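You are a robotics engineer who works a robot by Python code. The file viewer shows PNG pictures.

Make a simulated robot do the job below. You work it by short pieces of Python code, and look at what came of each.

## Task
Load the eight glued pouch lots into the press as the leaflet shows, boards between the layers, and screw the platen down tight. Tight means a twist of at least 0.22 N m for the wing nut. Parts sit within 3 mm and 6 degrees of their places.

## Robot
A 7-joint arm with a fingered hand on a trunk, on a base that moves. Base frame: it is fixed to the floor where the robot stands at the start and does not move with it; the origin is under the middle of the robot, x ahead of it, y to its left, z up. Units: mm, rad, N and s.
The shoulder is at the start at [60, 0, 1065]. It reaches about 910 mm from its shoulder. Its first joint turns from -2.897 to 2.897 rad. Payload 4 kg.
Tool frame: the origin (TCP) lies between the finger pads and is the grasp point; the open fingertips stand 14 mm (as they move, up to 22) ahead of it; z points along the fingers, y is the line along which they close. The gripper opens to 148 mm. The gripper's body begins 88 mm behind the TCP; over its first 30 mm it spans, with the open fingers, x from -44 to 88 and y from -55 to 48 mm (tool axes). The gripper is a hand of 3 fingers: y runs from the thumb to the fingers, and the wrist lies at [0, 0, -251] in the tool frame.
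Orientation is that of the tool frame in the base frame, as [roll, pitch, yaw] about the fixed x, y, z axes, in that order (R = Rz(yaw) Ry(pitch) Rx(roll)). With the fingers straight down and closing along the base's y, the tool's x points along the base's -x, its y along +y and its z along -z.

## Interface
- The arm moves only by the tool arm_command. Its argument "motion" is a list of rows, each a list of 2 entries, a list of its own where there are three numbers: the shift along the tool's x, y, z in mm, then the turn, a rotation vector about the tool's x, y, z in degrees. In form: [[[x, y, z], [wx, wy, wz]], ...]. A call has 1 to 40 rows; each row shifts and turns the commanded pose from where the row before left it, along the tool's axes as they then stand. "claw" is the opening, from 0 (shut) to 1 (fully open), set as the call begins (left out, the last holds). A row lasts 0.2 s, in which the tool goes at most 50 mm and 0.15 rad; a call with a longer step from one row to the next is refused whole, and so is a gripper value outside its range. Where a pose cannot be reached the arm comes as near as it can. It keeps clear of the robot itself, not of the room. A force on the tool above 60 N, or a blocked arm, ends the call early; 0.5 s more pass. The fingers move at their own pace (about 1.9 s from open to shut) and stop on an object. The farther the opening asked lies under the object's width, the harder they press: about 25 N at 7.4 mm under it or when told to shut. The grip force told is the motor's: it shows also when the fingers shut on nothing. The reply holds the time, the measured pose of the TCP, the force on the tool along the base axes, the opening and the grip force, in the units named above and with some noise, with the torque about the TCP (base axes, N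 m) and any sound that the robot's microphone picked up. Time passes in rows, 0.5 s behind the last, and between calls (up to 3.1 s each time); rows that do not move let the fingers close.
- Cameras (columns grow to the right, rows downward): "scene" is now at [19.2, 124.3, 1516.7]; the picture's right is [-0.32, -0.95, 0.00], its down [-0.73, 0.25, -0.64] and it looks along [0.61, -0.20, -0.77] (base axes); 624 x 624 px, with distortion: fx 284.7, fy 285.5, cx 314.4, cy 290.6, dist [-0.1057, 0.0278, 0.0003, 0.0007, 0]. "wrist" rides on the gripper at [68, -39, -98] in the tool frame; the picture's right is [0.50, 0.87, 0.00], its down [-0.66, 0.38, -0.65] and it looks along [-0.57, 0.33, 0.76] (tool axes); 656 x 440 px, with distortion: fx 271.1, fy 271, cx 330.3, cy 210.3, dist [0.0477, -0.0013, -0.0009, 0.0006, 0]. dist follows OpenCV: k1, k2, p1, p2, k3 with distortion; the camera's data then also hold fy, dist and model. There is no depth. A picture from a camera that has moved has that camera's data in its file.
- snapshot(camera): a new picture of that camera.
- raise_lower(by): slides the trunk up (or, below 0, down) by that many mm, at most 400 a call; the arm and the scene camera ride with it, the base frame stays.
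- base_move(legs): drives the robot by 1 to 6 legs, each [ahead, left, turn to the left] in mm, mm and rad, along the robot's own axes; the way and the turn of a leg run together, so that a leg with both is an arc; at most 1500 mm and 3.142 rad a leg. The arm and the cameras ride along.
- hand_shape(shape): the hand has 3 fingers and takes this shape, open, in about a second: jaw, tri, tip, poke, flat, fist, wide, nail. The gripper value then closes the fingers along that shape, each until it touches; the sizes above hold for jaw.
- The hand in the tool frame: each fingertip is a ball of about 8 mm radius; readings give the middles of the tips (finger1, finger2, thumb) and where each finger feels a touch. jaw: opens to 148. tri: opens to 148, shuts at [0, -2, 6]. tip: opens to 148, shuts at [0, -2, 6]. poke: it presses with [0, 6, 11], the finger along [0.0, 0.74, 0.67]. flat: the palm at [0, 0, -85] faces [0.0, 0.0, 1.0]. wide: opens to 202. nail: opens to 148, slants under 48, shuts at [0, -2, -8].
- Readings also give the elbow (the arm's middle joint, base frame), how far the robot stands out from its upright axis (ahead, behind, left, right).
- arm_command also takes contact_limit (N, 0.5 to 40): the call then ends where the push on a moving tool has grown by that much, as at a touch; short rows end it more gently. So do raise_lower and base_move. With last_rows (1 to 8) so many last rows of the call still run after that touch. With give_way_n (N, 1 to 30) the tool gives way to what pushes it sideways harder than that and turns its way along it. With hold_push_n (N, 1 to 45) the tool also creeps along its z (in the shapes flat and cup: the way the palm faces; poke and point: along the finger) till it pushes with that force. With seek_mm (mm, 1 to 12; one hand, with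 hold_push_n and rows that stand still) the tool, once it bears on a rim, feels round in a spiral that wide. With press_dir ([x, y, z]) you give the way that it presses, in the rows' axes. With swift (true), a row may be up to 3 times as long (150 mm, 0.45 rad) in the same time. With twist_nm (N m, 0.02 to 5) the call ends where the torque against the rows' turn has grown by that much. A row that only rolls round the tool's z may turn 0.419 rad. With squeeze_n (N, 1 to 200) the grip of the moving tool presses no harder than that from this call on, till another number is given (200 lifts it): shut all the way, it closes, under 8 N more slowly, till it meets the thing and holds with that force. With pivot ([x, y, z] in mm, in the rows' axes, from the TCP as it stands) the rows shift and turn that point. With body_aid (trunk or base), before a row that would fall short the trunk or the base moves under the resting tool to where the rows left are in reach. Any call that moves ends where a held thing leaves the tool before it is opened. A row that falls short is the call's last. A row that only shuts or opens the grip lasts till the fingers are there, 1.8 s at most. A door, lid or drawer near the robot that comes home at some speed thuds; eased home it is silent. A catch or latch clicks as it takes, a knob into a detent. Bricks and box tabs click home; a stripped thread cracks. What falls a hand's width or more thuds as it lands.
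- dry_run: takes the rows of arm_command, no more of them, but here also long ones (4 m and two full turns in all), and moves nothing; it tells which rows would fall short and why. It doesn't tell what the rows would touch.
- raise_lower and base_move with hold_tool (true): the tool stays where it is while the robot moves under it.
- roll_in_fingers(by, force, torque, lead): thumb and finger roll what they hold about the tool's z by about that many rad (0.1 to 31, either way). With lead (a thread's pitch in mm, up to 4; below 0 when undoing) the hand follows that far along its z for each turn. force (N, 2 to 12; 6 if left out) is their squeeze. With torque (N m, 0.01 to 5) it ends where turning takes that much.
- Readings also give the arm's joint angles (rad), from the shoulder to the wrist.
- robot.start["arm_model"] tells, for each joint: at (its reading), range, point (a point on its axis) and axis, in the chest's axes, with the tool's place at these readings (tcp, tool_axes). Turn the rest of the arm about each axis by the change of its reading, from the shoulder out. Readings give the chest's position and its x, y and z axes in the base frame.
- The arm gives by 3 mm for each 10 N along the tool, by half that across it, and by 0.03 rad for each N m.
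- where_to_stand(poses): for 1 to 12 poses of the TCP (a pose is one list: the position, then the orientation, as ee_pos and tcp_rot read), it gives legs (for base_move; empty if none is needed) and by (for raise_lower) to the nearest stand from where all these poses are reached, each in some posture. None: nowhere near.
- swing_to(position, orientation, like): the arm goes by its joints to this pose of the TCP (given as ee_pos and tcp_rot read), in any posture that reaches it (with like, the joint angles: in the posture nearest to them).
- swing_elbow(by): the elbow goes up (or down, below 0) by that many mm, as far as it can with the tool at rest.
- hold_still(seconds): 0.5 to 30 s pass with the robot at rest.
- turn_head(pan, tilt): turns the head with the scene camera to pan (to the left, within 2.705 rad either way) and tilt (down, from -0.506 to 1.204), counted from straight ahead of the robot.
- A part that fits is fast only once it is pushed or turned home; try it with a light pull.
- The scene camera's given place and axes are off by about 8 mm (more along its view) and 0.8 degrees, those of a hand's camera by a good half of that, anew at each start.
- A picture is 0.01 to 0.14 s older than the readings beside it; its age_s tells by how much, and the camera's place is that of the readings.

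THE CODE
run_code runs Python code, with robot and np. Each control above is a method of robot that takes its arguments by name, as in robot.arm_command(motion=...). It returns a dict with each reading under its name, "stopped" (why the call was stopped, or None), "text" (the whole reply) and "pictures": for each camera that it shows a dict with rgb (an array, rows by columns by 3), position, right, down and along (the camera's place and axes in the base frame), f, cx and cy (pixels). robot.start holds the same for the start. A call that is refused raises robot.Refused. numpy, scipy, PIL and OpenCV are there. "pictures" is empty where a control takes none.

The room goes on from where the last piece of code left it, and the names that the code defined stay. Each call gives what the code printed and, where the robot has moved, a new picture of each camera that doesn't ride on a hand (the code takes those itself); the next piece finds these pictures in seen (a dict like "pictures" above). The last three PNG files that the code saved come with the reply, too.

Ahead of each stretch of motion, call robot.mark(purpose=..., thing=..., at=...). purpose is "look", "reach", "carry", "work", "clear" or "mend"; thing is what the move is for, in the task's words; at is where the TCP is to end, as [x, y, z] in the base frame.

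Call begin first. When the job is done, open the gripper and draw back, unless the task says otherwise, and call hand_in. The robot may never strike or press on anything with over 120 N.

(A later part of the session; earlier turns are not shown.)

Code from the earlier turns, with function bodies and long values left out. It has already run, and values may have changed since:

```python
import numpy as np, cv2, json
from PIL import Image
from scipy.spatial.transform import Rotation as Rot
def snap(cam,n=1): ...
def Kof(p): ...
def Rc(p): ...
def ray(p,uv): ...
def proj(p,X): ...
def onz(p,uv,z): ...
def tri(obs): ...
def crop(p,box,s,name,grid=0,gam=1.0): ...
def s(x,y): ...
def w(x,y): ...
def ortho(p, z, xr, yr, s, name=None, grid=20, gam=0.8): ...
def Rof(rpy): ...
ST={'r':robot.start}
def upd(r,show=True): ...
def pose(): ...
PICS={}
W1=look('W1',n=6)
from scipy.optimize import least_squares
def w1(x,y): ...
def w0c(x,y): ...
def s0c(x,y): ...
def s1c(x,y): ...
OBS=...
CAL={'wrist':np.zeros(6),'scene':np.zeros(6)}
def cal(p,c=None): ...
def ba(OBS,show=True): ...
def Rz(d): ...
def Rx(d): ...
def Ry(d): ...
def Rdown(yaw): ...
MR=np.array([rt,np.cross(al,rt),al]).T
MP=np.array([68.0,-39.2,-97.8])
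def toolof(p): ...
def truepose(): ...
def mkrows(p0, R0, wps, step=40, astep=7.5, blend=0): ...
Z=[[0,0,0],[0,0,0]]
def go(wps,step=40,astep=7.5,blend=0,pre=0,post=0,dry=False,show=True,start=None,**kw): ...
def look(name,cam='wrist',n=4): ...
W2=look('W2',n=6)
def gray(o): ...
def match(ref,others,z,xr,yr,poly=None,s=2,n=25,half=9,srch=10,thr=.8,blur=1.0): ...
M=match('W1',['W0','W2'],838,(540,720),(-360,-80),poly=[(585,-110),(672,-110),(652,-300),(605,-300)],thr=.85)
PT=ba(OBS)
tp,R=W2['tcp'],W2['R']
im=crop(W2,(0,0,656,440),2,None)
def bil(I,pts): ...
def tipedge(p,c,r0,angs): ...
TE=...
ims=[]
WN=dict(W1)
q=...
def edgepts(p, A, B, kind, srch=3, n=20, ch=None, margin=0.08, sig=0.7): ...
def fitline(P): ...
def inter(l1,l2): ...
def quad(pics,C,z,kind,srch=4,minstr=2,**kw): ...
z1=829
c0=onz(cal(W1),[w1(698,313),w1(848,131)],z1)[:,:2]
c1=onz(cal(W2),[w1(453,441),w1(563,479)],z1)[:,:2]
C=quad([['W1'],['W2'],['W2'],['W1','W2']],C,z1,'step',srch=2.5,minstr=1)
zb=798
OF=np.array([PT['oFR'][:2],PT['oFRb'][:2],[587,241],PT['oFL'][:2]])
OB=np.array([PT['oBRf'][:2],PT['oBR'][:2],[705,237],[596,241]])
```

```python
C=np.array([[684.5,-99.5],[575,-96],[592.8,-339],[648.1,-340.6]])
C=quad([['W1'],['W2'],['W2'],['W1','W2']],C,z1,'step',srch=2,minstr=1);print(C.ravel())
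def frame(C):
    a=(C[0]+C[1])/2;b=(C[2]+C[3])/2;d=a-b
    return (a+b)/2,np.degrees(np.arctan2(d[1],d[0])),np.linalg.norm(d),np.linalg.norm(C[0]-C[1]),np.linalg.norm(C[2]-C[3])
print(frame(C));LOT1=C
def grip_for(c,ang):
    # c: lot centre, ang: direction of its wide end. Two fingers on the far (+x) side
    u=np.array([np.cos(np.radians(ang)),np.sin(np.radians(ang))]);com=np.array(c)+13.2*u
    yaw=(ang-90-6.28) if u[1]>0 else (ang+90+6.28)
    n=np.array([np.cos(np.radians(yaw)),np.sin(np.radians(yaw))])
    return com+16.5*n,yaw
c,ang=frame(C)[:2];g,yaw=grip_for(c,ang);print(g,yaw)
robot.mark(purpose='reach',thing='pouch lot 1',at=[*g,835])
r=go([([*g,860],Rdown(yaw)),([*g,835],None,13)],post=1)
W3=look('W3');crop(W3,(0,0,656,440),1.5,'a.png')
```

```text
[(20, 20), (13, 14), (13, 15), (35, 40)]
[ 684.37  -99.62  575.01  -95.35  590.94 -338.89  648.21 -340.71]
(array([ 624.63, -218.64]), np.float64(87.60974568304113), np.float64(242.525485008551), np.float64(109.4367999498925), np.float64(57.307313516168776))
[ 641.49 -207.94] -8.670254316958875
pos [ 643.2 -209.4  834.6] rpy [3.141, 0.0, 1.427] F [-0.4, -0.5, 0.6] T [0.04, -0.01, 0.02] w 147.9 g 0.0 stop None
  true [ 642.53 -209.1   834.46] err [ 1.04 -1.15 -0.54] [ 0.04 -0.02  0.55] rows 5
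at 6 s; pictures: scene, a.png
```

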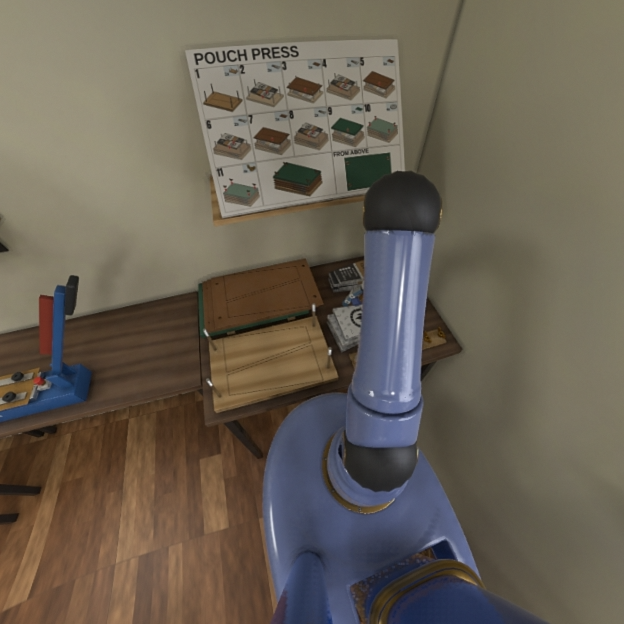

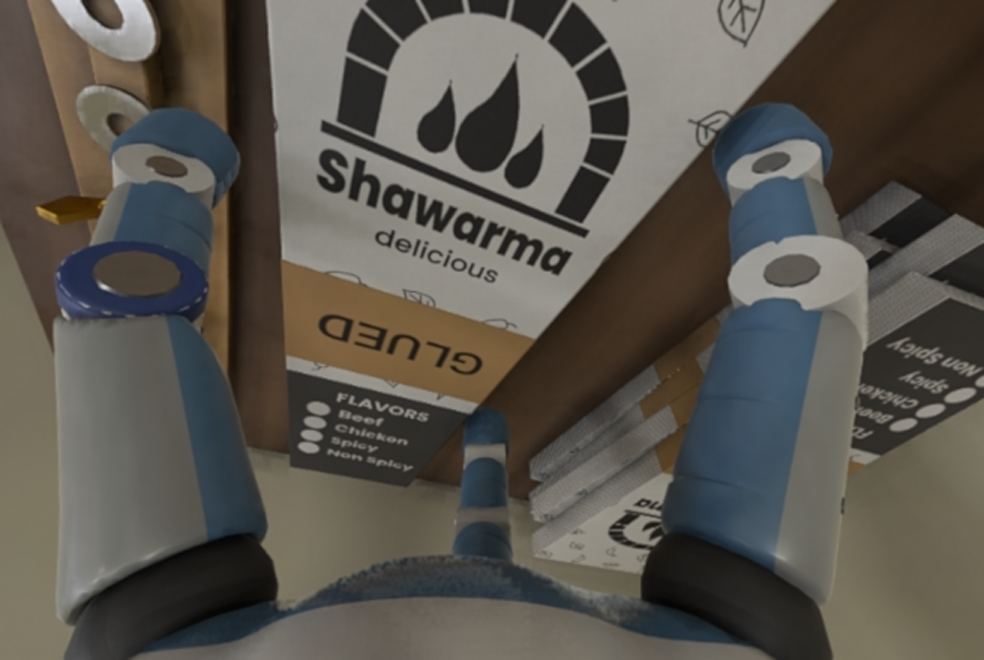

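```python
CMD={'p':None,'R':None}
def cur(k=.3):
    p,R=truepose()
    if CMD['p'] is None: return p,R
    rv=Rot.from_matrix(R@CMD['R'].T).as_rotvec()
    return CMD['p']+k*(p-CMD['p']),Rot.from_rotvec(k*rv).as_matrix()@CMD['R']
def go(wps,step=40,astep=7.5,blend=0,pre=0,post=1,dry=False,show=True,k=.3,**kw):
    p0,R0=cur(k)
    rows=[Z]*pre+mkrows(p0,R0,wps,step,astep,blend)+[Z]*post
    if dry: r=robot.dry_run(motion=rows);print(r['text']);return r
    r=upd(robot.arm_command(motion=rows,**kw),show)
    p,R=truepose();Rt=[w_[1] for w_ in wps if w_[1] is not None];Rt=Rt[-1] if Rt else R0
    free=not r['stopped'] and not any(x in kw for x in('hold_push_n','give_way_n'))
    CMD['p'],CMD['R']=(np.array(wps[-1][0],float),Rt) if free else (None,None)
    if show: print('  true',p,'err',p-np.array(wps[-1][0]),Rot.from_matrix(R@Rt.T).as_rotvec(degrees=True),'rows',len(rows))
    extra(r)
    return r
KNOWN=('clock','ee_pos','tcp_rot','wrist_force','wrist_torque','width','gripper_force','shape','fingertips','joint angles','elbow','trunk travel','robot x','stands out','chest','head pan')
def extra(r):
    for l in r['text'].split('\n'):
        if not l.startswith(KNOWN): print('  >',l)
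def grip(claw,n=1,**kw):
    r=upd(robot.arm_command(motion=[Z]*n,claw=claw,**kw));print('  tips',r['fingertips']);extra(r);return r
CMD['p'],CMD['R']=truepose()
r=grip(0,n=2,squeeze_n=12)
W4=look('W4')
robot.mark(purpose='carry',thing='pouch lot 1',at=[660,125,805])
p,R=cur()
r=go([(p+[0,0,25],None,13)],post=3);print(r['fingertips'])
W5=look('W5')
Image.fromarray(np.hstack([W4['rgb'],W5['rgb']])).save('a.png')
```

```text
pos [ 643.2 -209.5  834.6] rpy [-3.141, -0.001, 1.43] F [0.1, 0.0, -1.0] T [-0.05, 0.0, 0.0] w 113.7 g 12.2 stop None
  tips [[54.7, 32.0, 6.6], [-53.0, 32.1, 5.8], [0.3, -68.1, 6.0]]
  > mean force: [0.22, -0.1, 0.12]
  > touch: [[55.4, 24.9, 5.7], [-53.4, 24.9, 6.2], [0.8, -60.7, 4.8]]
  > joints allow a turn about the tool's z of: [4.189, -3.491]
pos [ 642.6 -209.3  858.4] rpy [3.139, -0.001, 1.421] F [-0.1, -0.1, -1.1] T [0.0, -0.03, 0.01] w 98.1 g 12.1 stop None
  true [ 641.1 -208.2  857.9] err [-1.42  0.92 -1.56] [ 0.07 -0.04 -0.64] rows 5
  > mean force: [0.16, 0.04, -1.45]
  > touch: [[46.2, 24.2, 6.7], [-43.6, 23.0, 7.0], [0.7, -62.2, 1.2]]
  > joints allow a turn about the tool's z of: [4.189, -3.491]
[[45.8, 28.7, 6.7], [-45.3, 27.8, 7.1], [-0.1, -67.6, 4.8]]
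at 10 s; pictures: scene, a.png
```

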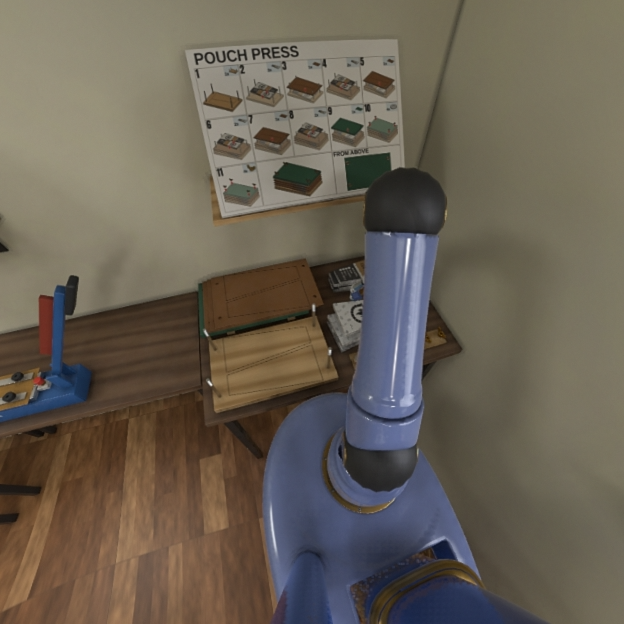

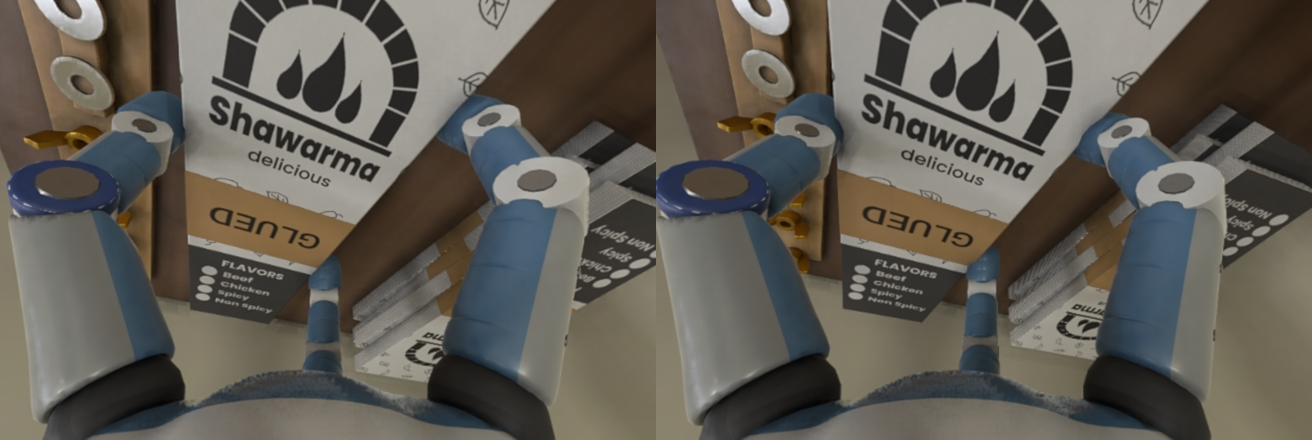

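```python
# lot template: u toward the wide end, v = z x u
TS=2;TU=(-135,135);TV=(-65,65)
def planeimg(p,o,R,ur,vr,s,mask=None):
    us=np.arange(ur[0],ur[1],1/s);vs=np.arange(vr[0],vr[1],1/s);U,V=np.meshgrid(us,vs)
    P=o+U[...,None]*R[:,0]+V[...,None]*R[:,1]
    C=(P.reshape(-1,3)-p['position'])@Rc(p)
    x=C[:,0]/C[:,2];y=C[:,1]/C[:,2];r2=x*x+y*y;k1,k2,p1,p2,k3=p['dist'];f=1+k1*r2+k2*r2*r2
    u=(x*f+2*p1*x*y+p2*(r2+2*x*x))*p['f']+p['cx']; v=(y*f+p1*(r2+2*y*y)+2*p2*x*y)*p['fy']+p['cy']
    bad=(C[:,2]<=0)|(r2>4); u[bad]=-9;v[bad]=-9
    return cv2.remap(p['rgb'],u.reshape(U.shape).astype(np.float32),v.reshape(U.shape).astype(np.float32),cv2.INTER_CUBIC)
c,ang=frame(LOT1)[:2];o1=np.array([*c,829.]);R1=Rz(ang)
ta=planeimg(cal(W1),o1,R1,TU,TV,TS);tb=planeimg(cal(W2),o1,R1,TU,TV,TS)
ok=cv2.erode((tb.min(2)>3).astype(np.uint8),np.ones((7,7),np.uint8))>0
TPL=np.where(ok[...,None],tb,ta);TG=cv2.GaussianBlur(gray(TPL),(0,0),1.6)
LC=np.array([[121.3,-54.7],[121.3,54.7],[-121.3,28.3],[-121.3,-28.3]])
m=np.zeros(TG.shape,np.uint8);cv2.fillPoly(m,[((LC-[TU[0],TV[0]])*TS).astype(np.int32)],255);m=cv2.erode(m,np.ones((31,31),np.uint8))
TK=cv2.goodFeaturesToTrack(TG,70,.01,14,mask=m,blockSize=11).reshape(-1,2).astype(int)
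def lotmatch(p,o,R,srch,thr=.8,H=15):
    S_=int(srch*TS);pad=srch+10
    I=cv2.GaussianBlur(gray(planeimg(p,o,R,(TU[0]-pad,TU[1]+pad),(TV[0]-pad,TV[1]+pad),TS)),(0,0),1.3);P=int(pad*TS);A=[];B=[]
    for u,v in TK:
        T=TG[v-H:v+H+1,u-H:u+H+1];J=I[v+P-H-S_:v+P+H+S_+1,u+P-H-S_:u+P+H+S_+1]
        M_=cv2.matchTemplate(J,T,cv2.TM_CCOEFF_NORMED);j,i=np.unravel_index(M_.argmax(),M_.shape)
        if M_[j,i]<thr or not(0<i<M_.shape[1]-1 and 0<j<M_.shape[0]-1) or J[j:j+2*H+1,i:i+2*H+1].min()<4: continue
        di=(M_[j,i-1]-M_[j,i+1])/(2*(M_[j,i-1]-2*M_[j,i]+M_[j,i+1]));dj=(M_[j-1,i]-M_[j+1,i])/(2*(M_[j-1,i]-2*M_[j,i]+M_[j+1,i]))
        A.append([u/TS+TU[0],v/TS+TV[0]]);B.append([(u+i+di-S_)/TS+TU[0],(v+j+dj-S_)/TS+TV[0]])
    A=np.array(A,np.float32);B=np.array(B,np.float32)
    if len(A)<4: return None
    _,inl=cv2.estimateAffine2D(A,B,method=cv2.RANSAC,ransacReprojThreshold=2.0);inl=inl.ravel()>0
    return np.c_[A[inl],np.zeros(inl.sum())],proj(p,o+B[inl]@R[:,:2].T)
def lotpose(names,o,R,mode='flat',srch=12,show=True):
    # mode: 'fixz' (x,y,yaw), 'flat' (+z), 'free' (6 dof)
    o=np.array(o,float);ps=[cal(PICS[k]) for k in names]
    for sr in(srch,4,3):
        ms=[(p,lotmatch(p,o,R,sr)) for p in ps];ms=[(p,m) for p,m in ms if m is not None]
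        def un(x):
            x=np.r_[x,np.zeros(6-len(x))];return o+x[[0,1,3]],Rot.from_rotvec(np.radians(x[[4,5,2]])).as_matrix()@R
        def res(x):
            oo,RR=un(x);return np.concatenate([(proj(p,oo+A@RR.T)-uv).ravel() for p,(A,uv) in ms])
        s_=least_squares(res,np.zeros({'fixz':3,'flat':4,'free':6}[mode]),loss='soft_l1',f_scale=.5);o,R=un(s_.x)
    e=Rot.from_matrix(R).as_euler('ZYX',degrees=True)
    if show: print(names,'lot',o,'yaw,pitch,roll',e,'n',[len(m[0]) for _,m in ms],'rms %.2f'%np.sqrt(np.mean(s_.fun**2)))
    return o,R
for k in['W0','W1','W2','W3','W4']: lotpose([k],o1,R1,'free')
o,R=lotpose(['W5'],o1+[0,0,23],R1,'free')
for t in W5['tips']: print(R.T@(W5['tcp']+W5['R']@np.array(t)-o))
Image.fromarray(TPL).save('a.png')
```

```text
['W0'] lot [ 624.15 -218.66  829.59] yaw,pitch,roll [87.45  0.27  0.51] n [64] rms 0.10
['W1'] lot [ 624.7  -218.66  829.31] yaw,pitch,roll [87.69  0.34  0.41] n [49] rms 0.06
['W2'] lot [ 624.65 -218.68  828.93] yaw,pitch,roll [87.59  0.02 -0.02] n [64] rms 0.08
['W3'] lot [ 624.67 -219.45  829.11] yaw,pitch,roll [87.69 -0.16 -0.24] n [60] rms 0.10
['W4'] lot [ 623.51 -218.8   829.02] yaw,pitch,roll [87.25 -0.15 -0.2 ] n [60] rms 0.10
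['W5'] lot [ 620.68 -217.39  852.38] yaw,pitch,roll [86.12 -0.44  0.52] n [60] rms 0.12
[ 53.75 -52.26  -1.  ]
[-36.94 -43.63  -0.95]
[16.21 47.61  0.11]
at 10 s; pictures: a.png
```

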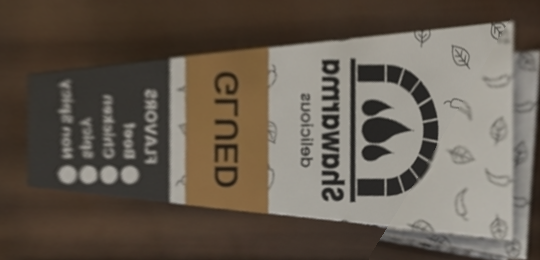

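```python
def inhand(pic,o,R): 
    p=PICS[pic];return p['R'].T@(o-p['tcp']),p['R'].T@R
def tcp_for(H,o,R):
    Rt=R@H[1].T;return np.array(o)-Rt@H[0],Rt
H=inhand('W5',o,R)
SLOT={'back':(np.array([646.2,114.2]),87.5),'front':(np.array([554.5,118.6]),-92.45)}
pt,Rt=tcp_for(H,[*SLOT['back'][0],812],Rz(SLOT['back'][1]));print(pt)
p,R=cur()
r=go([([p[0],p[1]+10,950],None),([pt[0],pt[1]-10,952],Rt),([pt[0],pt[1],900],None)],blend=1,step=35,post=2);print(r['fingertips'])
W6=look('W6',n=6);S6=look('S6','scene',6)
o,R=lotpose(['W6'],W6['tcp']+W6['R']@H[0],W6['R']@H[1],'free');print(H[0],inhand('W6',o,R)[0])
crop(W6,(0,0,656,440),2,'w.png',20)
```

```text
[666.35 123.93 817.62]
pos [668.6 124.2 902.3] rpy [3.137, 0.005, 1.435] F [-0.1, -0.2, -1.7] T [-0.03, 0.0, -0.01] w 97.7 g 12.4 stop None
  true [668.02 126.06 901.44] err [1.68 2.13 1.44] [-0.02  0.27 -0.41] rows 16
  > mean force: [0.25, 0.08, -1.7]
  > touch: [[47.6, 23.0, 6.9], [-42.9, 22.8, 7.6], [1.6, -63.3, 1.2]]
  > joints allow a turn about the tool's z of: [3.491, -4.363]
[[47.5, 28.7, 6.5], [-45.3, 27.8, 7.1], [-0.1, -67.6, 4.8]]
['W6'] lot [647.36 117.06 895.91] yaw,pitch,roll [87.39 -0.1   0.38] n [60] rms 0.16
[-12.2  -18.79   5.49] [-11.68 -19.29   5.49]
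at 13 s; pictures: scene, w.png
```

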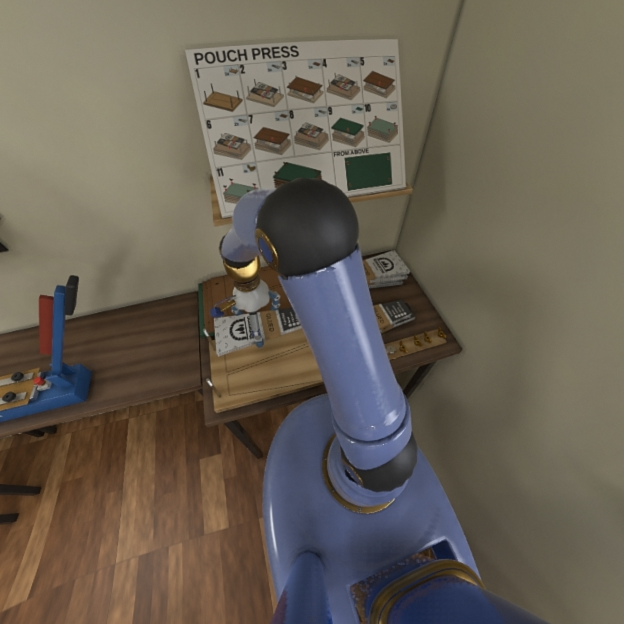

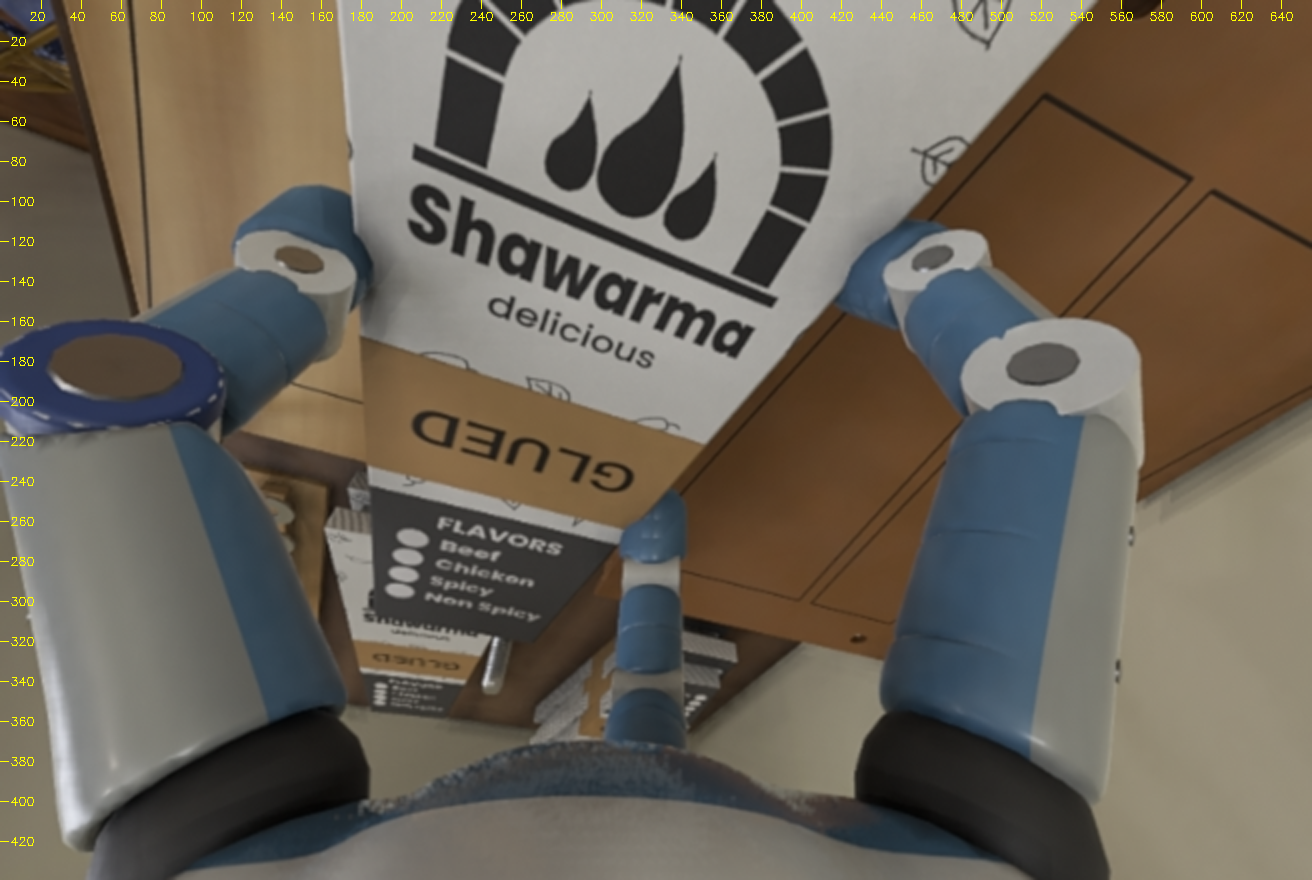

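```python
def draw(im,p,segs,s,off=(0,0),col=(0,255,0)):
    for A,B in segs:
        P=np.linspace(np.array(A,float),np.array(B,float),20);C=(P-p['position'])@Rc(p)
        P=P[(C[:,2]>5)&(np.hypot(C[:,0],C[:,1])<2*C[:,2])]
        if len(P)>1: cv2.polylines(im,[(((proj(p,P)-off+.5)*s-.5)*16).astype(np.int32)],False,col,1,cv2.LINE_AA,4)
    return im
def loop(C,z=None): 
    C=[list(c)+([z] if z is not None else []) for c in C];return [(C[i-1],C[i]) for i in range(len(C))]
OF=np.array([494.88,-1.02,603.8,-5.79,587.9,239.69,531.35,241.4]).reshape(4,2);OB=np.array([612.6,-6.,669.16,-8.97,706.11,234.11,596.98,237.77]).reshape(4,2)
q=cal(W6)
for A,B in loop(OF,798):
    e=edgepts(q,A,B,'dark',5);e=e[e[:,2]>4]
    if len(e):
        P=onz(q,e[:,:2],798);d=np.array(B)-A;d/=np.linalg.norm(d);print(A,B,np.cross(d,P-A)[:,2])
print(onz(q,[w1(858,638)],823.8),PT['hBR'])
print(tri([(q,w1(492,690)),(cal(W1),w1(837,412))]))
```

```text
[np.float64(531.35), np.float64(241.4), 798] [np.float64(494.88), np.float64(-1.02), 798] [-2.55 -2.47 -2.45 -2.47 -2.37 -2.38 -2.45]
[np.float64(494.88), np.float64(-1.02), 798] [np.float64(603.8), np.float64(-5.79), 798] [-3.65  2.97  2.99  3.01  2.9   3.05  3.46  0.83]
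[np.float64(603.8), np.float64(-5.79), 798] [np.float64(587.9), np.float64(239.69), 798] [2.68 3.13]
[[885.56 -70.08 823.8 ]] [888.6  -68.47 823.83]
(array([662.83, -32.24, 903.91]), [array([1.6, 1.2]), array([ 0.9, -1.3])])
at 13 s; pictures: none, as the robot has not moved
```

```python
G={'px':600.,'py':117.,'pz':797.,'pa':-2.45,'L':244.5,'Ww':109.2,'Wn':56.6,'d':45.9,'ax':70.,'ay':147.,'zr':904.,
   'b1x':824.5,'b1y':81.,'b1z':824.,'b1a':-2.3}
def fr(g,b,X):
    X=np.array(X,float);return np.array([g[b+'x'],g[b+'y'],g[b+'z']])+X@Rz(g[b+'a']).T
def outl(g):
    B=np.array([[g['d']-g['Wn']/2,-g['L']/2,0],[g['d']+g['Wn']/2,-g['L']/2,0],[g['d']+g['Ww']/2,g['L']/2,0],[g['d']-g['Ww']/2,g['L']/2,0]])
    return np.r_[B,-B]
SEG=[(0,1),(1,2),(2,3),(3,0),(4,5),(5,6),(6,7),(7,4)]
SG={'FR':(-1,-1),'BR':(1,-1),'BL':(1,1),'FL':(-1,1)}
def hole(g,b,n): return fr(g,b,[SG[n][0]*g['ax'],SG[n][1]*g['ay'],0])
def rodtop(g,n): X=hole(g,'p',n);X[2]=g['zr'];return X
LINES={}   # (pic,body,seg) -> pixels
POINTS=[]  # (pic,func,uv,sd)
DEV={}
def cal(p,c=None,dv=None):
    c=CAL[p['cam']] if c is None else c
    if dv is None: dv=DEV.get(p.get('name'),np.zeros(6))
    R=Rc(p);q=dict(p);q['position']=p['position']+R@c[:3]+dv[:3]
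    R2=Rot.from_rotvec(np.radians(dv[3:])).as_matrix()@R@Rot.from_rotvec(np.radians(c[3:])).as_matrix()
    q['right'],q['down'],q['along']=R2.T
    return q
def look(name,cam='wrist',n=4):
    p=snap(cam,n); p['tcp'],p['R']=truepose(); p['cam']=cam;p['name']=name; p['tips']=ST['r'].get('fingertips'); PICS[name]=p; return p
for k in PICS: PICS[k]['name']=k
def getlines(k,b,srch=2.,minstr=3,segs=range(8),tol=.5):
    q=cal(PICS[k]);O=fr(G,b,outl(G));n=0
    for i in segs:
        A,B=O[SEG[i][0]],O[SEG[i][1]];LINES.pop((k,b,i),None)
        e=edgepts(q,A,B,'dark',srch,n=24 if i%2 else 12,margin=.1 if i%2==0 else .04,sig=.7)
        e=e[e[:,2]>minstr]
        if len(e)<4: continue
        d=ray(q,e[:,:2])@Rc(q);u=d[:,:2]/d[:,2:]*q['f'];c,dd,ni,_=fitline(u);ok=np.abs((u-c)@[-dd[1],dd[0]])<tol
        if ok.sum()>=4: LINES[(k,b,i)]=e[ok,:2];n+=1
    return n
def solve(free=None,calfree=True,pics=None,show=True,devsd=(.5,.06)):
    free=list(G) if free is None else free
    use=lambda k: pics is None or k in pics
    LL={k:v for k,v in LINES.items() if use(k[0])};PP=[x for x in POINTS if use(x[0])]
    OO={n:o for n,o in OBS.items() if all(use(k) for k in o)} if calfree else {}
    ks=sorted({k[0] for k in LL}|{x[0] for x in PP}|{k for o in OO.values() for k in o})
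    names=list(OO);nf=len(free)
    LR={k:ray(PICS[k[0]],v)@Rc(PICS[k[0]]) for k,v in LL.items()}
    OR={(n,k):(ray(PICS[k],uv)@Rc(PICS[k]))[0] for n in names for k,uv in OO[n].items()}
    PR=[(ray(PICS[x[0]],x[2])@Rc(PICS[x[0]]))[0] for x in PP]
    c0=np.r_[CAL['wrist'],CAL['scene']]
    def un(x):
        g=dict(G);g.update(zip(free,x[:nf]));c=x[nf:nf+12];dv=x[nf+12:].reshape(-1,6);return g,c,dv
    def res(x,parts=False):
        g,c,dv=un(x);Q={}
        for i,k in enumerate(ks):
            q=cal(PICS[k],c[:6] if PICS[k]['cam']=='wrist' else c[6:],dv[i]);Q[k]=(q['position'],np.array([q['right'],q['down'],q['along']]).T)
        r=[];O={b:fr(g,b,outl(g)) for b in {k[1] for k in LL}}
        for (k,b,i),d in LR.items():
            c_,R=Q[k];n=np.cross(O[b][SEG[i][0]]-c_,O[b][SEG[i][1]]-c_);n/=np.linalg.norm(n)
            r.append(d@(R.T@n)*275/(.25*np.sqrt(max(1,len(d)/3))))
        for (k,f,uv,sd),d in zip(PP,PR):
            c_,R=Q[k];v=R.T@(f(g)-c_);r.append((v/np.linalg.norm(v)-d)*275/sd)
        for n in names:
            A=np.zeros((3,3));b=np.zeros(3);ds={k:Q[k][1]@OR[n,k] for k in OO[n]}
            for k,d in ds.items(): M_=np.eye(3)-np.outer(d,d);A+=M_;b+=M_@Q[k][0]
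            X=np.linalg.solve(A,b)
            r.append(np.concatenate([((X-Q[k][0])/np.linalg.norm(X-Q[k][0])-d)*275/.4 for k,d in ds.items()]))
        if parts: return r
        r.append(c/np.array([3,3,3,.4,.4,.4,6,6,6,.5,.5,.5]) if calfree else (c-c0)/.001)
        r.append((dv/np.array([devsd[0]]*3+[devsd[1]]*3)).ravel());r.append((x[:nf]-[G[k] for k in free])/30)
        return np.concatenate(r)
    x0=np.r_[[G[k] for k in free],c0,np.concatenate([DEV.get(k,np.zeros(6)) for k in ks])]
    o=least_squares(res,x0,loss='soft_l1',x_scale='jac',max_nfev=25)
    g,c,dv=un(o.x);G.update(g);CAL['wrist']=c[:6];CAL['scene']=c[6:]
    for i,k in enumerate(ks): DEV[k]=dv[i]
    sd=np.sqrt(np.diag(np.linalg.inv(o.jac.T@o.jac)))
    if show:
        print({k:(round(float(G[k]),2),round(float(sd[i]),2)) for i,k in enumerate(free)})
        if calfree: print('wrist',c[:6],sd[nf:nf+6],'scene',c[6:])
        print({k:np.round(DEV[k],2).tolist() for k in ks});print('cost',o.cost,len(o.fun))
        rr=res(o.x,True);print('bad',[(k,round(float(np.abs(v).mean()),1)) for k,v in zip(list(LR)+[(x[0],'pt',i) for i,x in enumerate(PP)]+names,rr) if np.abs(v).mean()>1.5])
for n in['FR','BR','BL','FL']:
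    for k,uv in OBS.pop('h'+n).items(): POINTS.append((k,lambda g,n=n:hole(g,'b1',n),uv,.4))
POINTS.append(('W6',lambda g:hole(g,'b1','BR'),w1(858,638),.4))
for n in['FR','BR']:
    for k,uv in OBS.pop('r'+n).items(): POINTS.append((k,lambda g,n=n:rodtop(g,n),uv,.7))
for n in['oFR','oFRb','oBRf','oBR','oFL']: OBS.pop(n)
for k in['W0','W1','S0','S1']: print(k,getlines(k,'p',minstr=2 if k[0]=='W' else 1.2,srch=1.5),getlines(k,'b1',minstr=2 if k[0]=='W' else 1,srch=1.2))
print(getlines('W6','p',5,4,[5,6,7]),getlines('W6','b1',5,3,[1,2,3,4,5,6,7,0]))
m23=match('W2',['W3'],829,(540,720),(-360,-80),poly=[(590,-140),(660,-140),(645,-320),(600,-320)],n=12,thr=.85)
for i,m in enumerate(m23): OBS['M%d'%i]=m
solve()
```

```text
W0 7 8
W1 7 7
S0 7 8
S1 8 8
2 8
{'px': (598.15, 0.89), 'py': (118.21, 0.89), 'pz': (798.27, 2.96), 'pa': (-1.88, 0.14), 'L': (244.56, 0.56), 'Ww': (109.6, 0.35), 'Wn': (57.24, 0.29), 'd': (45.85, 0.12), 'ax': (69.71, 0.34), 'ay': (146.44, 0.42), 'zr': (904.72, 2.99), 'b1x': (821.42, 0.94), 'b1y': (83.06, 0.96), 'b1z': (827.06, 2.97), 'b1a': (-1.81, 0.14)}
wrist [ 4.87 -1.35  0.08 -0.27 -0.2   0.44] [0.62 1.99 2.22 0.07 0.1  0.11] scene [ 9.49 -0.19 -4.24  0.03 -0.   -0.41]
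{'S0': [0.02, -0.02, 0.02, 0.01, -0.0, -0.02], 'S1': [-0.05, -0.0, -0.0, -0.01, 0.0, 0.03], 'W0': [-0.41, -0.81, -0.11, -0.01, 0.0, -0.0], 'W1': [0.35, 0.81, 0.37, 0.04, 0.0, -0.01], 'W2': [0.04, 0.01, 0.06, 0.01, -0.01, -0.01], 'W3': [-0.28, 0.48, -0.07, 0.01, 0.01, -0.0], 'W6': [0.29, -0.44, -0.21, -0.03, 0.02, 0.02]}
cost 130.11057406620637 1363
bad [(('W0', 'b1', 1), 1.8), (('W0', 'b1', 3), 1.8), (('W0', 'b1', 7), 2.3), (('S1', 'b1', 7), 1.5)]
at 13 s; pictures: none, as the robot has not moved
```

```python
def slot(name,b='p',g=None):
    g=G if g is None else g
    return fr(g,b,[g['d']*(1 if name=='back' else -1),0,0])[:2],g[b+'a']+(90 if name=='back' else -90)
def look(name,cam='wrist',n=4):
    p=snap(cam,n); p['tcp'],p['R']=truepose(); p['cam']=cam;p['name']=name; p['tips']=ST['r'].get('fingertips');p['ee']=pose(); PICS[name]=p; return p
o,R=lotpose(['W6'],o,R,'free');H=inhand('W6',o,R)
c,a=slot('back');pt,Rt=tcp_for(H,[*c,798.3+14+8],Rz(a));print(pt)
r=go([(pt+[0,0,15],Rt),(pt,Rt,15)],step=30,post=2)
W7=look('W7',n=6)
o,R=lotpose(['W7'],W7['tcp']+W7['R']@H[0],W7['R']@H[1],'free');print(c,a)
im=crop(W7,(0,0,656,440),2,None);draw(im,cal(W7),[(fr(G,'p',outl(G))[i],fr(G,'p',outl(G))[j]) for i,j in SEG],2);Image.fromarray(im).save('w.png')
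```

```text
['W6'] lot [648.3  117.88 896.84] yaw,pitch,roll [87.89  0.24  0.52] n [60] rms 0.16
[663.62 124.95 825.12]
pos [664.8 125.7 824.2] rpy [3.126, -0.002, 1.433] F [0.4, 0.0, -2.2] T [0.0, -0.01, -0.04] w 97.6 g 11.8 stop None
  true [665.25 126.25 825.47] err [1.63 1.3  0.35] [ 0.03 -0.1  -0.27] rows 6
  > mean force: [0.35, -0.51, -1.33]
  > touch: [[46.6, 23.4, 6.7], [-42.7, 21.7, 7.2], [0.7, -62.2, 0.8]]
  > joints allow a turn about the tool's z of: [3.491, -4.363]
['W7'] lot [645.28 118.68 820.78] yaw,pitch,roll [87.81 -0.08 -0.09] n [59] rms 0.18
[643.97 116.71] 88.12481433768147
at 15 s; pictures: scene, w.png
```

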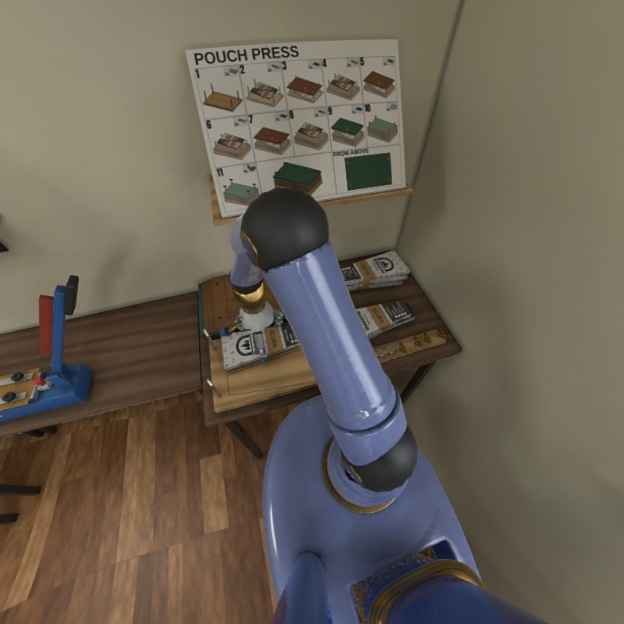

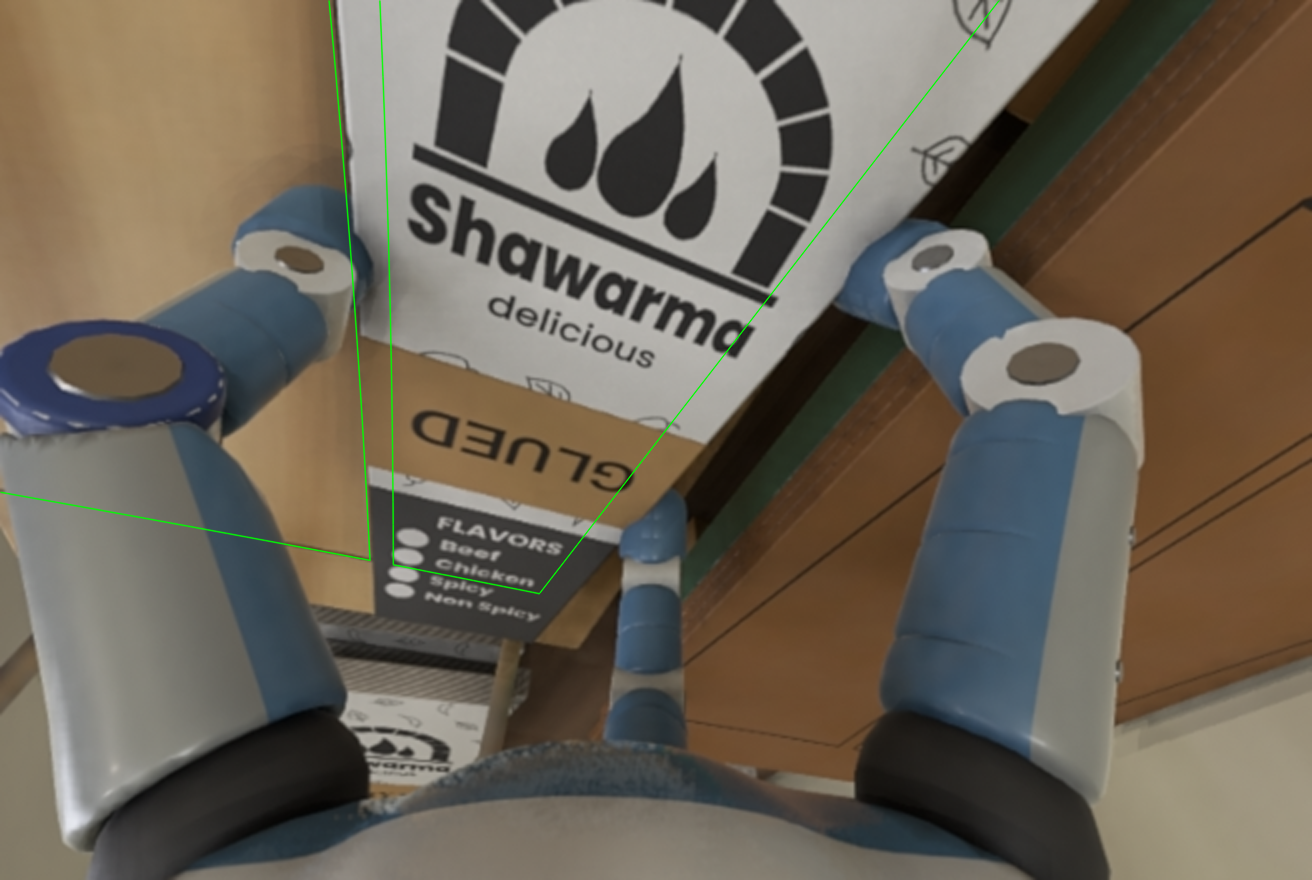

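```python
def lineres(k,b,segs,srch=5,minstr=4):
    q=cal(PICS[k]);O=fr(G,b,outl(G))
    for i in segs:
        A,B=O[SEG[i][0]],O[SEG[i][1]];e=edgepts(q,A,B,'dark',srch,sig=1.);e=e[e[:,2]>minstr]
        if len(e): P=onz(q,e[:,:2],A[2]);d=(B-A)/np.linalg.norm(B-A);print(i,np.round(np.cross(d,P-A)[:,2],1))
lineres('W7','p',[4,5,6,7])
q=cal(W7)
for nm,uv,z in[('topboard edge',[w1(1290,30),w1(800,530)],827),('platen top',[w1(1215,0),w1(720,555)],809)]:
    P=onz(q,uv,z);print(nm,P,(P-fr(G,'b1',[0,0,0]))@Rz(G['b1a']))
crop(W7,(380,0,656,300),4,'a.png',20,gam=.6)
tgt=pt+np.array([*(c-o[:2]),0]);Rt2=Rz(a-Rot.from_matrix(R).as_euler('ZYX',degrees=True)[0])@Rt
r=go([(tgt-[0,0,2],Rt2),(tgt-[0,0,14],None,2)],k=0,contact_limit=2,post=0)
W8=look('W8');o,R=lotpose(['W8'],W8['tcp']+W8['R']@H[0],W8['R']@H[1],'free');lineres('W8','p',[4,7])
```

```text
6 [0.8 0.7 0.5 1. ]
7 [-2.4 -0.9 -0.6 -0.4 -0.4]
topboard edge [[725.28 222.48 827.  ]
 [723.03 100.07 827.  ]] [[-100.5   136.32   -0.06]
 [ -98.88   13.9    -0.06]]
platen top [[726.53 225.08 809.  ]
 [720.1   58.08 809.  ]] [[ -99.33  138.96  -18.06]
 [-100.48  -28.17  -18.06]]
pos [662.1 122.7 820.4] rpy [3.126, 0.002, 1.442] F [0.1, -0.7, -0.7] T [-0.01, -0.01, -0.02] w 97.5 g 12.3 stop stopped in row 5: the force on the tool changed by as much as was asked; the commanded pose now lies on the row's line, as far along as the tool got
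  true [663.33 122.71 819.3 ] err [ 1.02 -0.28  8.18] [ 0.03 -0.17 -0.14] rows 7
  > touch: [[47.5, 23.9, 7.0], [-43.0, 21.4, 6.3], [1.6, -63.0, 0.8]]
  > joints allow a turn about the tool's z of: [3.491, -4.363]
  > stopped in row 5: the force on the tool changed by as much as was asked; the commanded pose now lies on the row's line, as far along as the tool got
['W8'] lot [643.35 115.08 814.64] yaw,pitch,roll [88.3  -0.07 -0.21] n [59] rms 0.19
7 [-0.4 -0.7 -0.6 -0.6 -0.6 -0.4 -0.5 -0.4 -0.3]
at 16 s; pictures: scene, a.png
```

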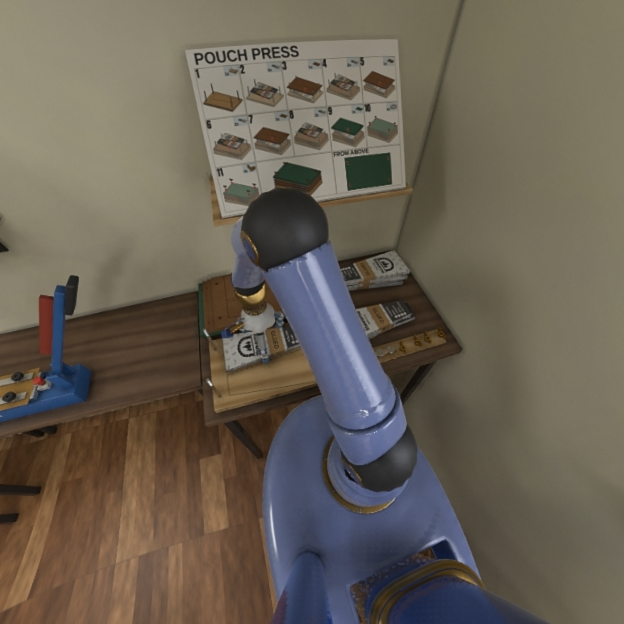

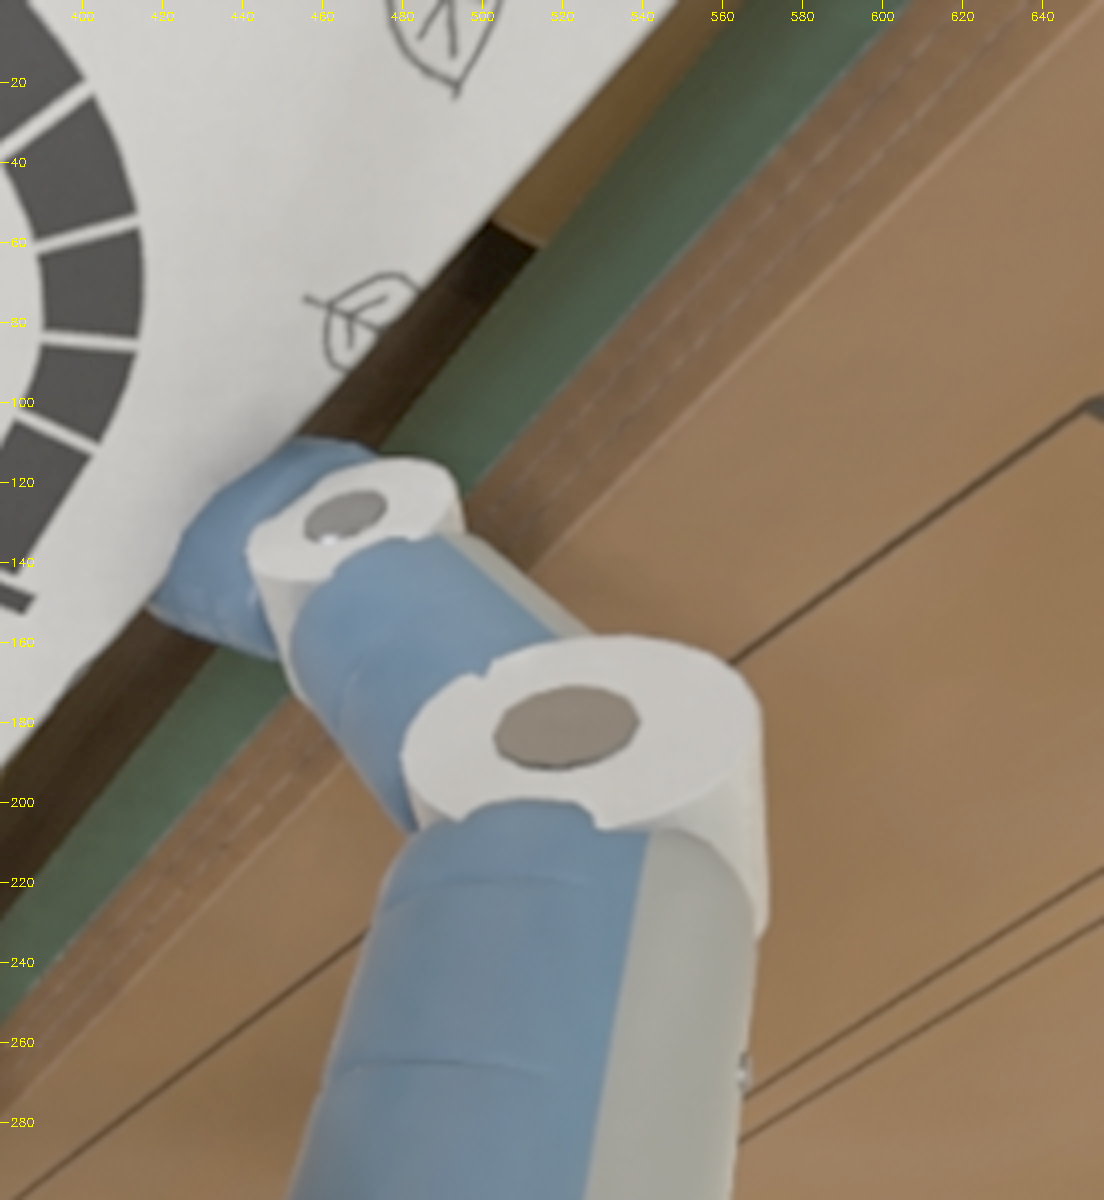

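```python
r=upd(robot.hold_still(seconds=.6));extra(r)
print(truepose()[0])
W9=look('W9');o,R=lotpose(['W9'],W9['tcp']+W9['R']@H[0],W9['R']@H[1],'free')
# height of the next lot in the front stack and in the back stack, from the pictures so far
a=ortho(cal(W6),814,(540,720),(-360,-60),3);b=ortho(cal(S6),814,(540,720),(-360,-60),3)
Image.fromarray(np.hstack([a,b])).save('a.png')
```

```text
pos [662.1 122.7 820.4] rpy [3.126, 0.002, 1.442] F [-0.3, 0.5, -1.3] T [-0.06, 0.0, 0.0] w 96.6 g 11.9 stop None
  > mean force: [0.03, -0.07, -1.15]
  > touch: [[46.9, 23.4, 5.9], [-42.5, 22.2, 5.8], [1.1, -63.0, -0.9]]
[663.39 122.76 819.25]
['W9'] lot [643.38 115.07 814.88] yaw,pitch,roll [88.22  0.32 -0.42] n [59] rms 0.20
at 17 s; pictures: scene, a.png
```

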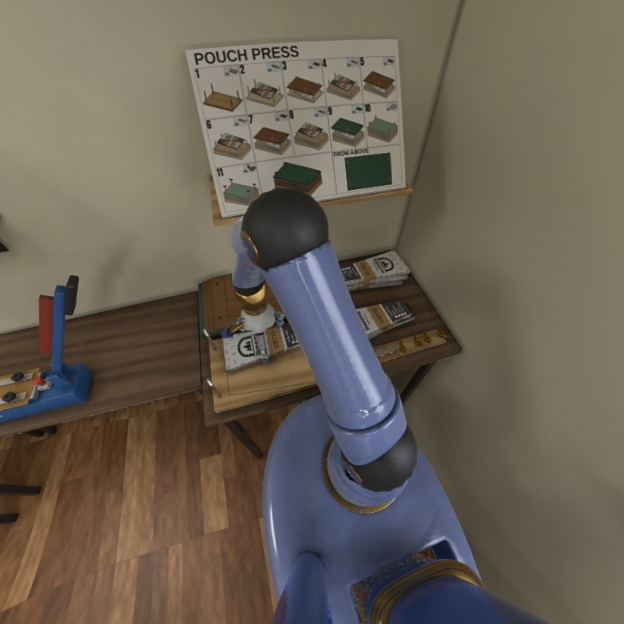

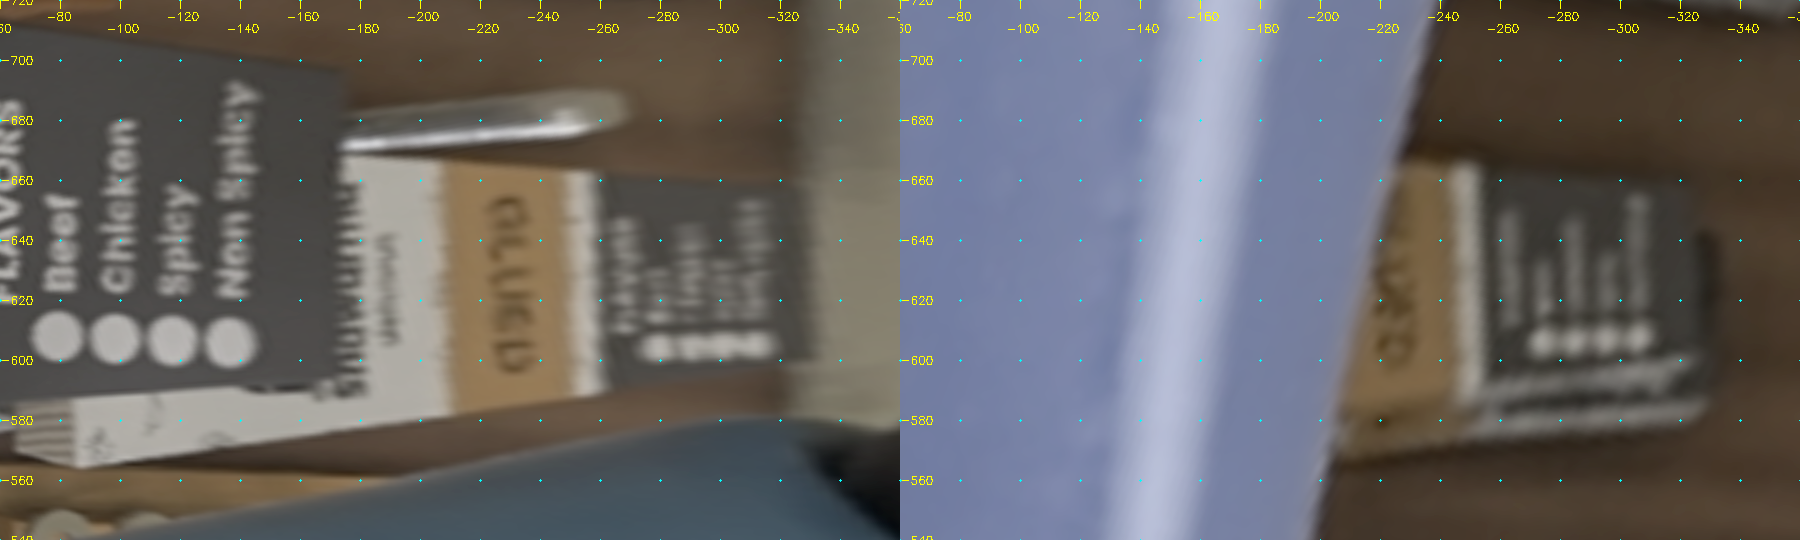

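```python
p,R=cur()
r=go([(p+[.3,1.2,-1.2],None)],post=1)
robot.mark(purpose='clear',thing='pouch lot 1',at=[650,110,950])
p,R=cur(0)
r=go([(p-2*R[:,1],None,.7)],claw=.865,post=1);print(r['fingertips'])
p,R=cur(0)
r=go([(p+[-3,0,30],None,15),([640,150,950],None)],blend=1,post=2)
W10=look('W10',n=6);S10=look('S10','scene',6)
o,R=lotpose(['W10'],[644,116,814],Rz(88),'free');lineres('W10','p',range(8),srch=3)
crop(W10,(0,0,656,440),2,'w.png',20)
```

```text
pos [664.3 124.4 818.7] rpy [3.126, 0.0, 1.442] F [1.0, -1.0, -0.7] T [0.05, -0.06, 0.01] w 96.5 g 12.3 stop None
  true [663.63 125.05 817.96] err [-0.06  1.09 -0.09] [0.03 0.09 0.07] rows 2
  > touch: [[46.6, 22.5, 6.9], [-42.5, 21.8, 6.3], [1.7, -63.1, -0.2]]
  > joints allow a turn about the tool's z of: [3.491, -4.363]
pos [662.7 123.9 819.4] rpy [3.131, 0.001, 1.443] F [-1.3, 0.9, 0.4] T [-0.01, 0.04, 0.06] w 127.7 g 0.1 stop None
  true [661.96 124.58 818.63] err [0.25 0.36 0.62] [-0.01  0.19  0.01] rows 4
  > touch: [-, -, [0.6, -75.7, 12.8]]
  > joints allow a turn about the tool's z of: [3.491, -4.363]
[[61.5, 36.0, 6.4], [-62.4, 35.4, 6.3], [-0.4, -70.5, 6.7]]
pos [639.9 149.1 951. ] rpy [3.126, 0.0, 1.444] F [-0.7, 0.4, 0.1] T [0.01, 0.0, -0.01] w 127.5 g 0.1 stop None
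  true [638.71 150.23 951.5 ] err [-1.29  0.23  1.5 ] [ 0.08 -0.01  0.02] rows 7
  > mean force: [-0.32, -0.2, 0.46]
  > joints allow a turn about the tool's z of: [3.491, -4.538]
['W10'] lot [641.94 118.32 812.84] yaw,pitch,roll [88.25  0.23 -0.13] n [67] rms 0.05
3 [ 1.2  0.4 -0.3]
5 [-0.5 -0.5 -0.5 -0.5 -0.5 -0.7]
6 [2.2 2.3 2.2 2.1 1.9 2.2 1.8 2.  2.  2.1 1.5 1.5 1.7 1.7 1.7 1.9 2.  1.9 1.9 2.2]
7 [ 0.1  0.2  0.1 -0.   0.2 -0.   0.1  0.2  0.   0.2  0.1  0.2 -0.   0.2  0.1  0.   0.1]
at 21 s; pictures: scene, w.png
```

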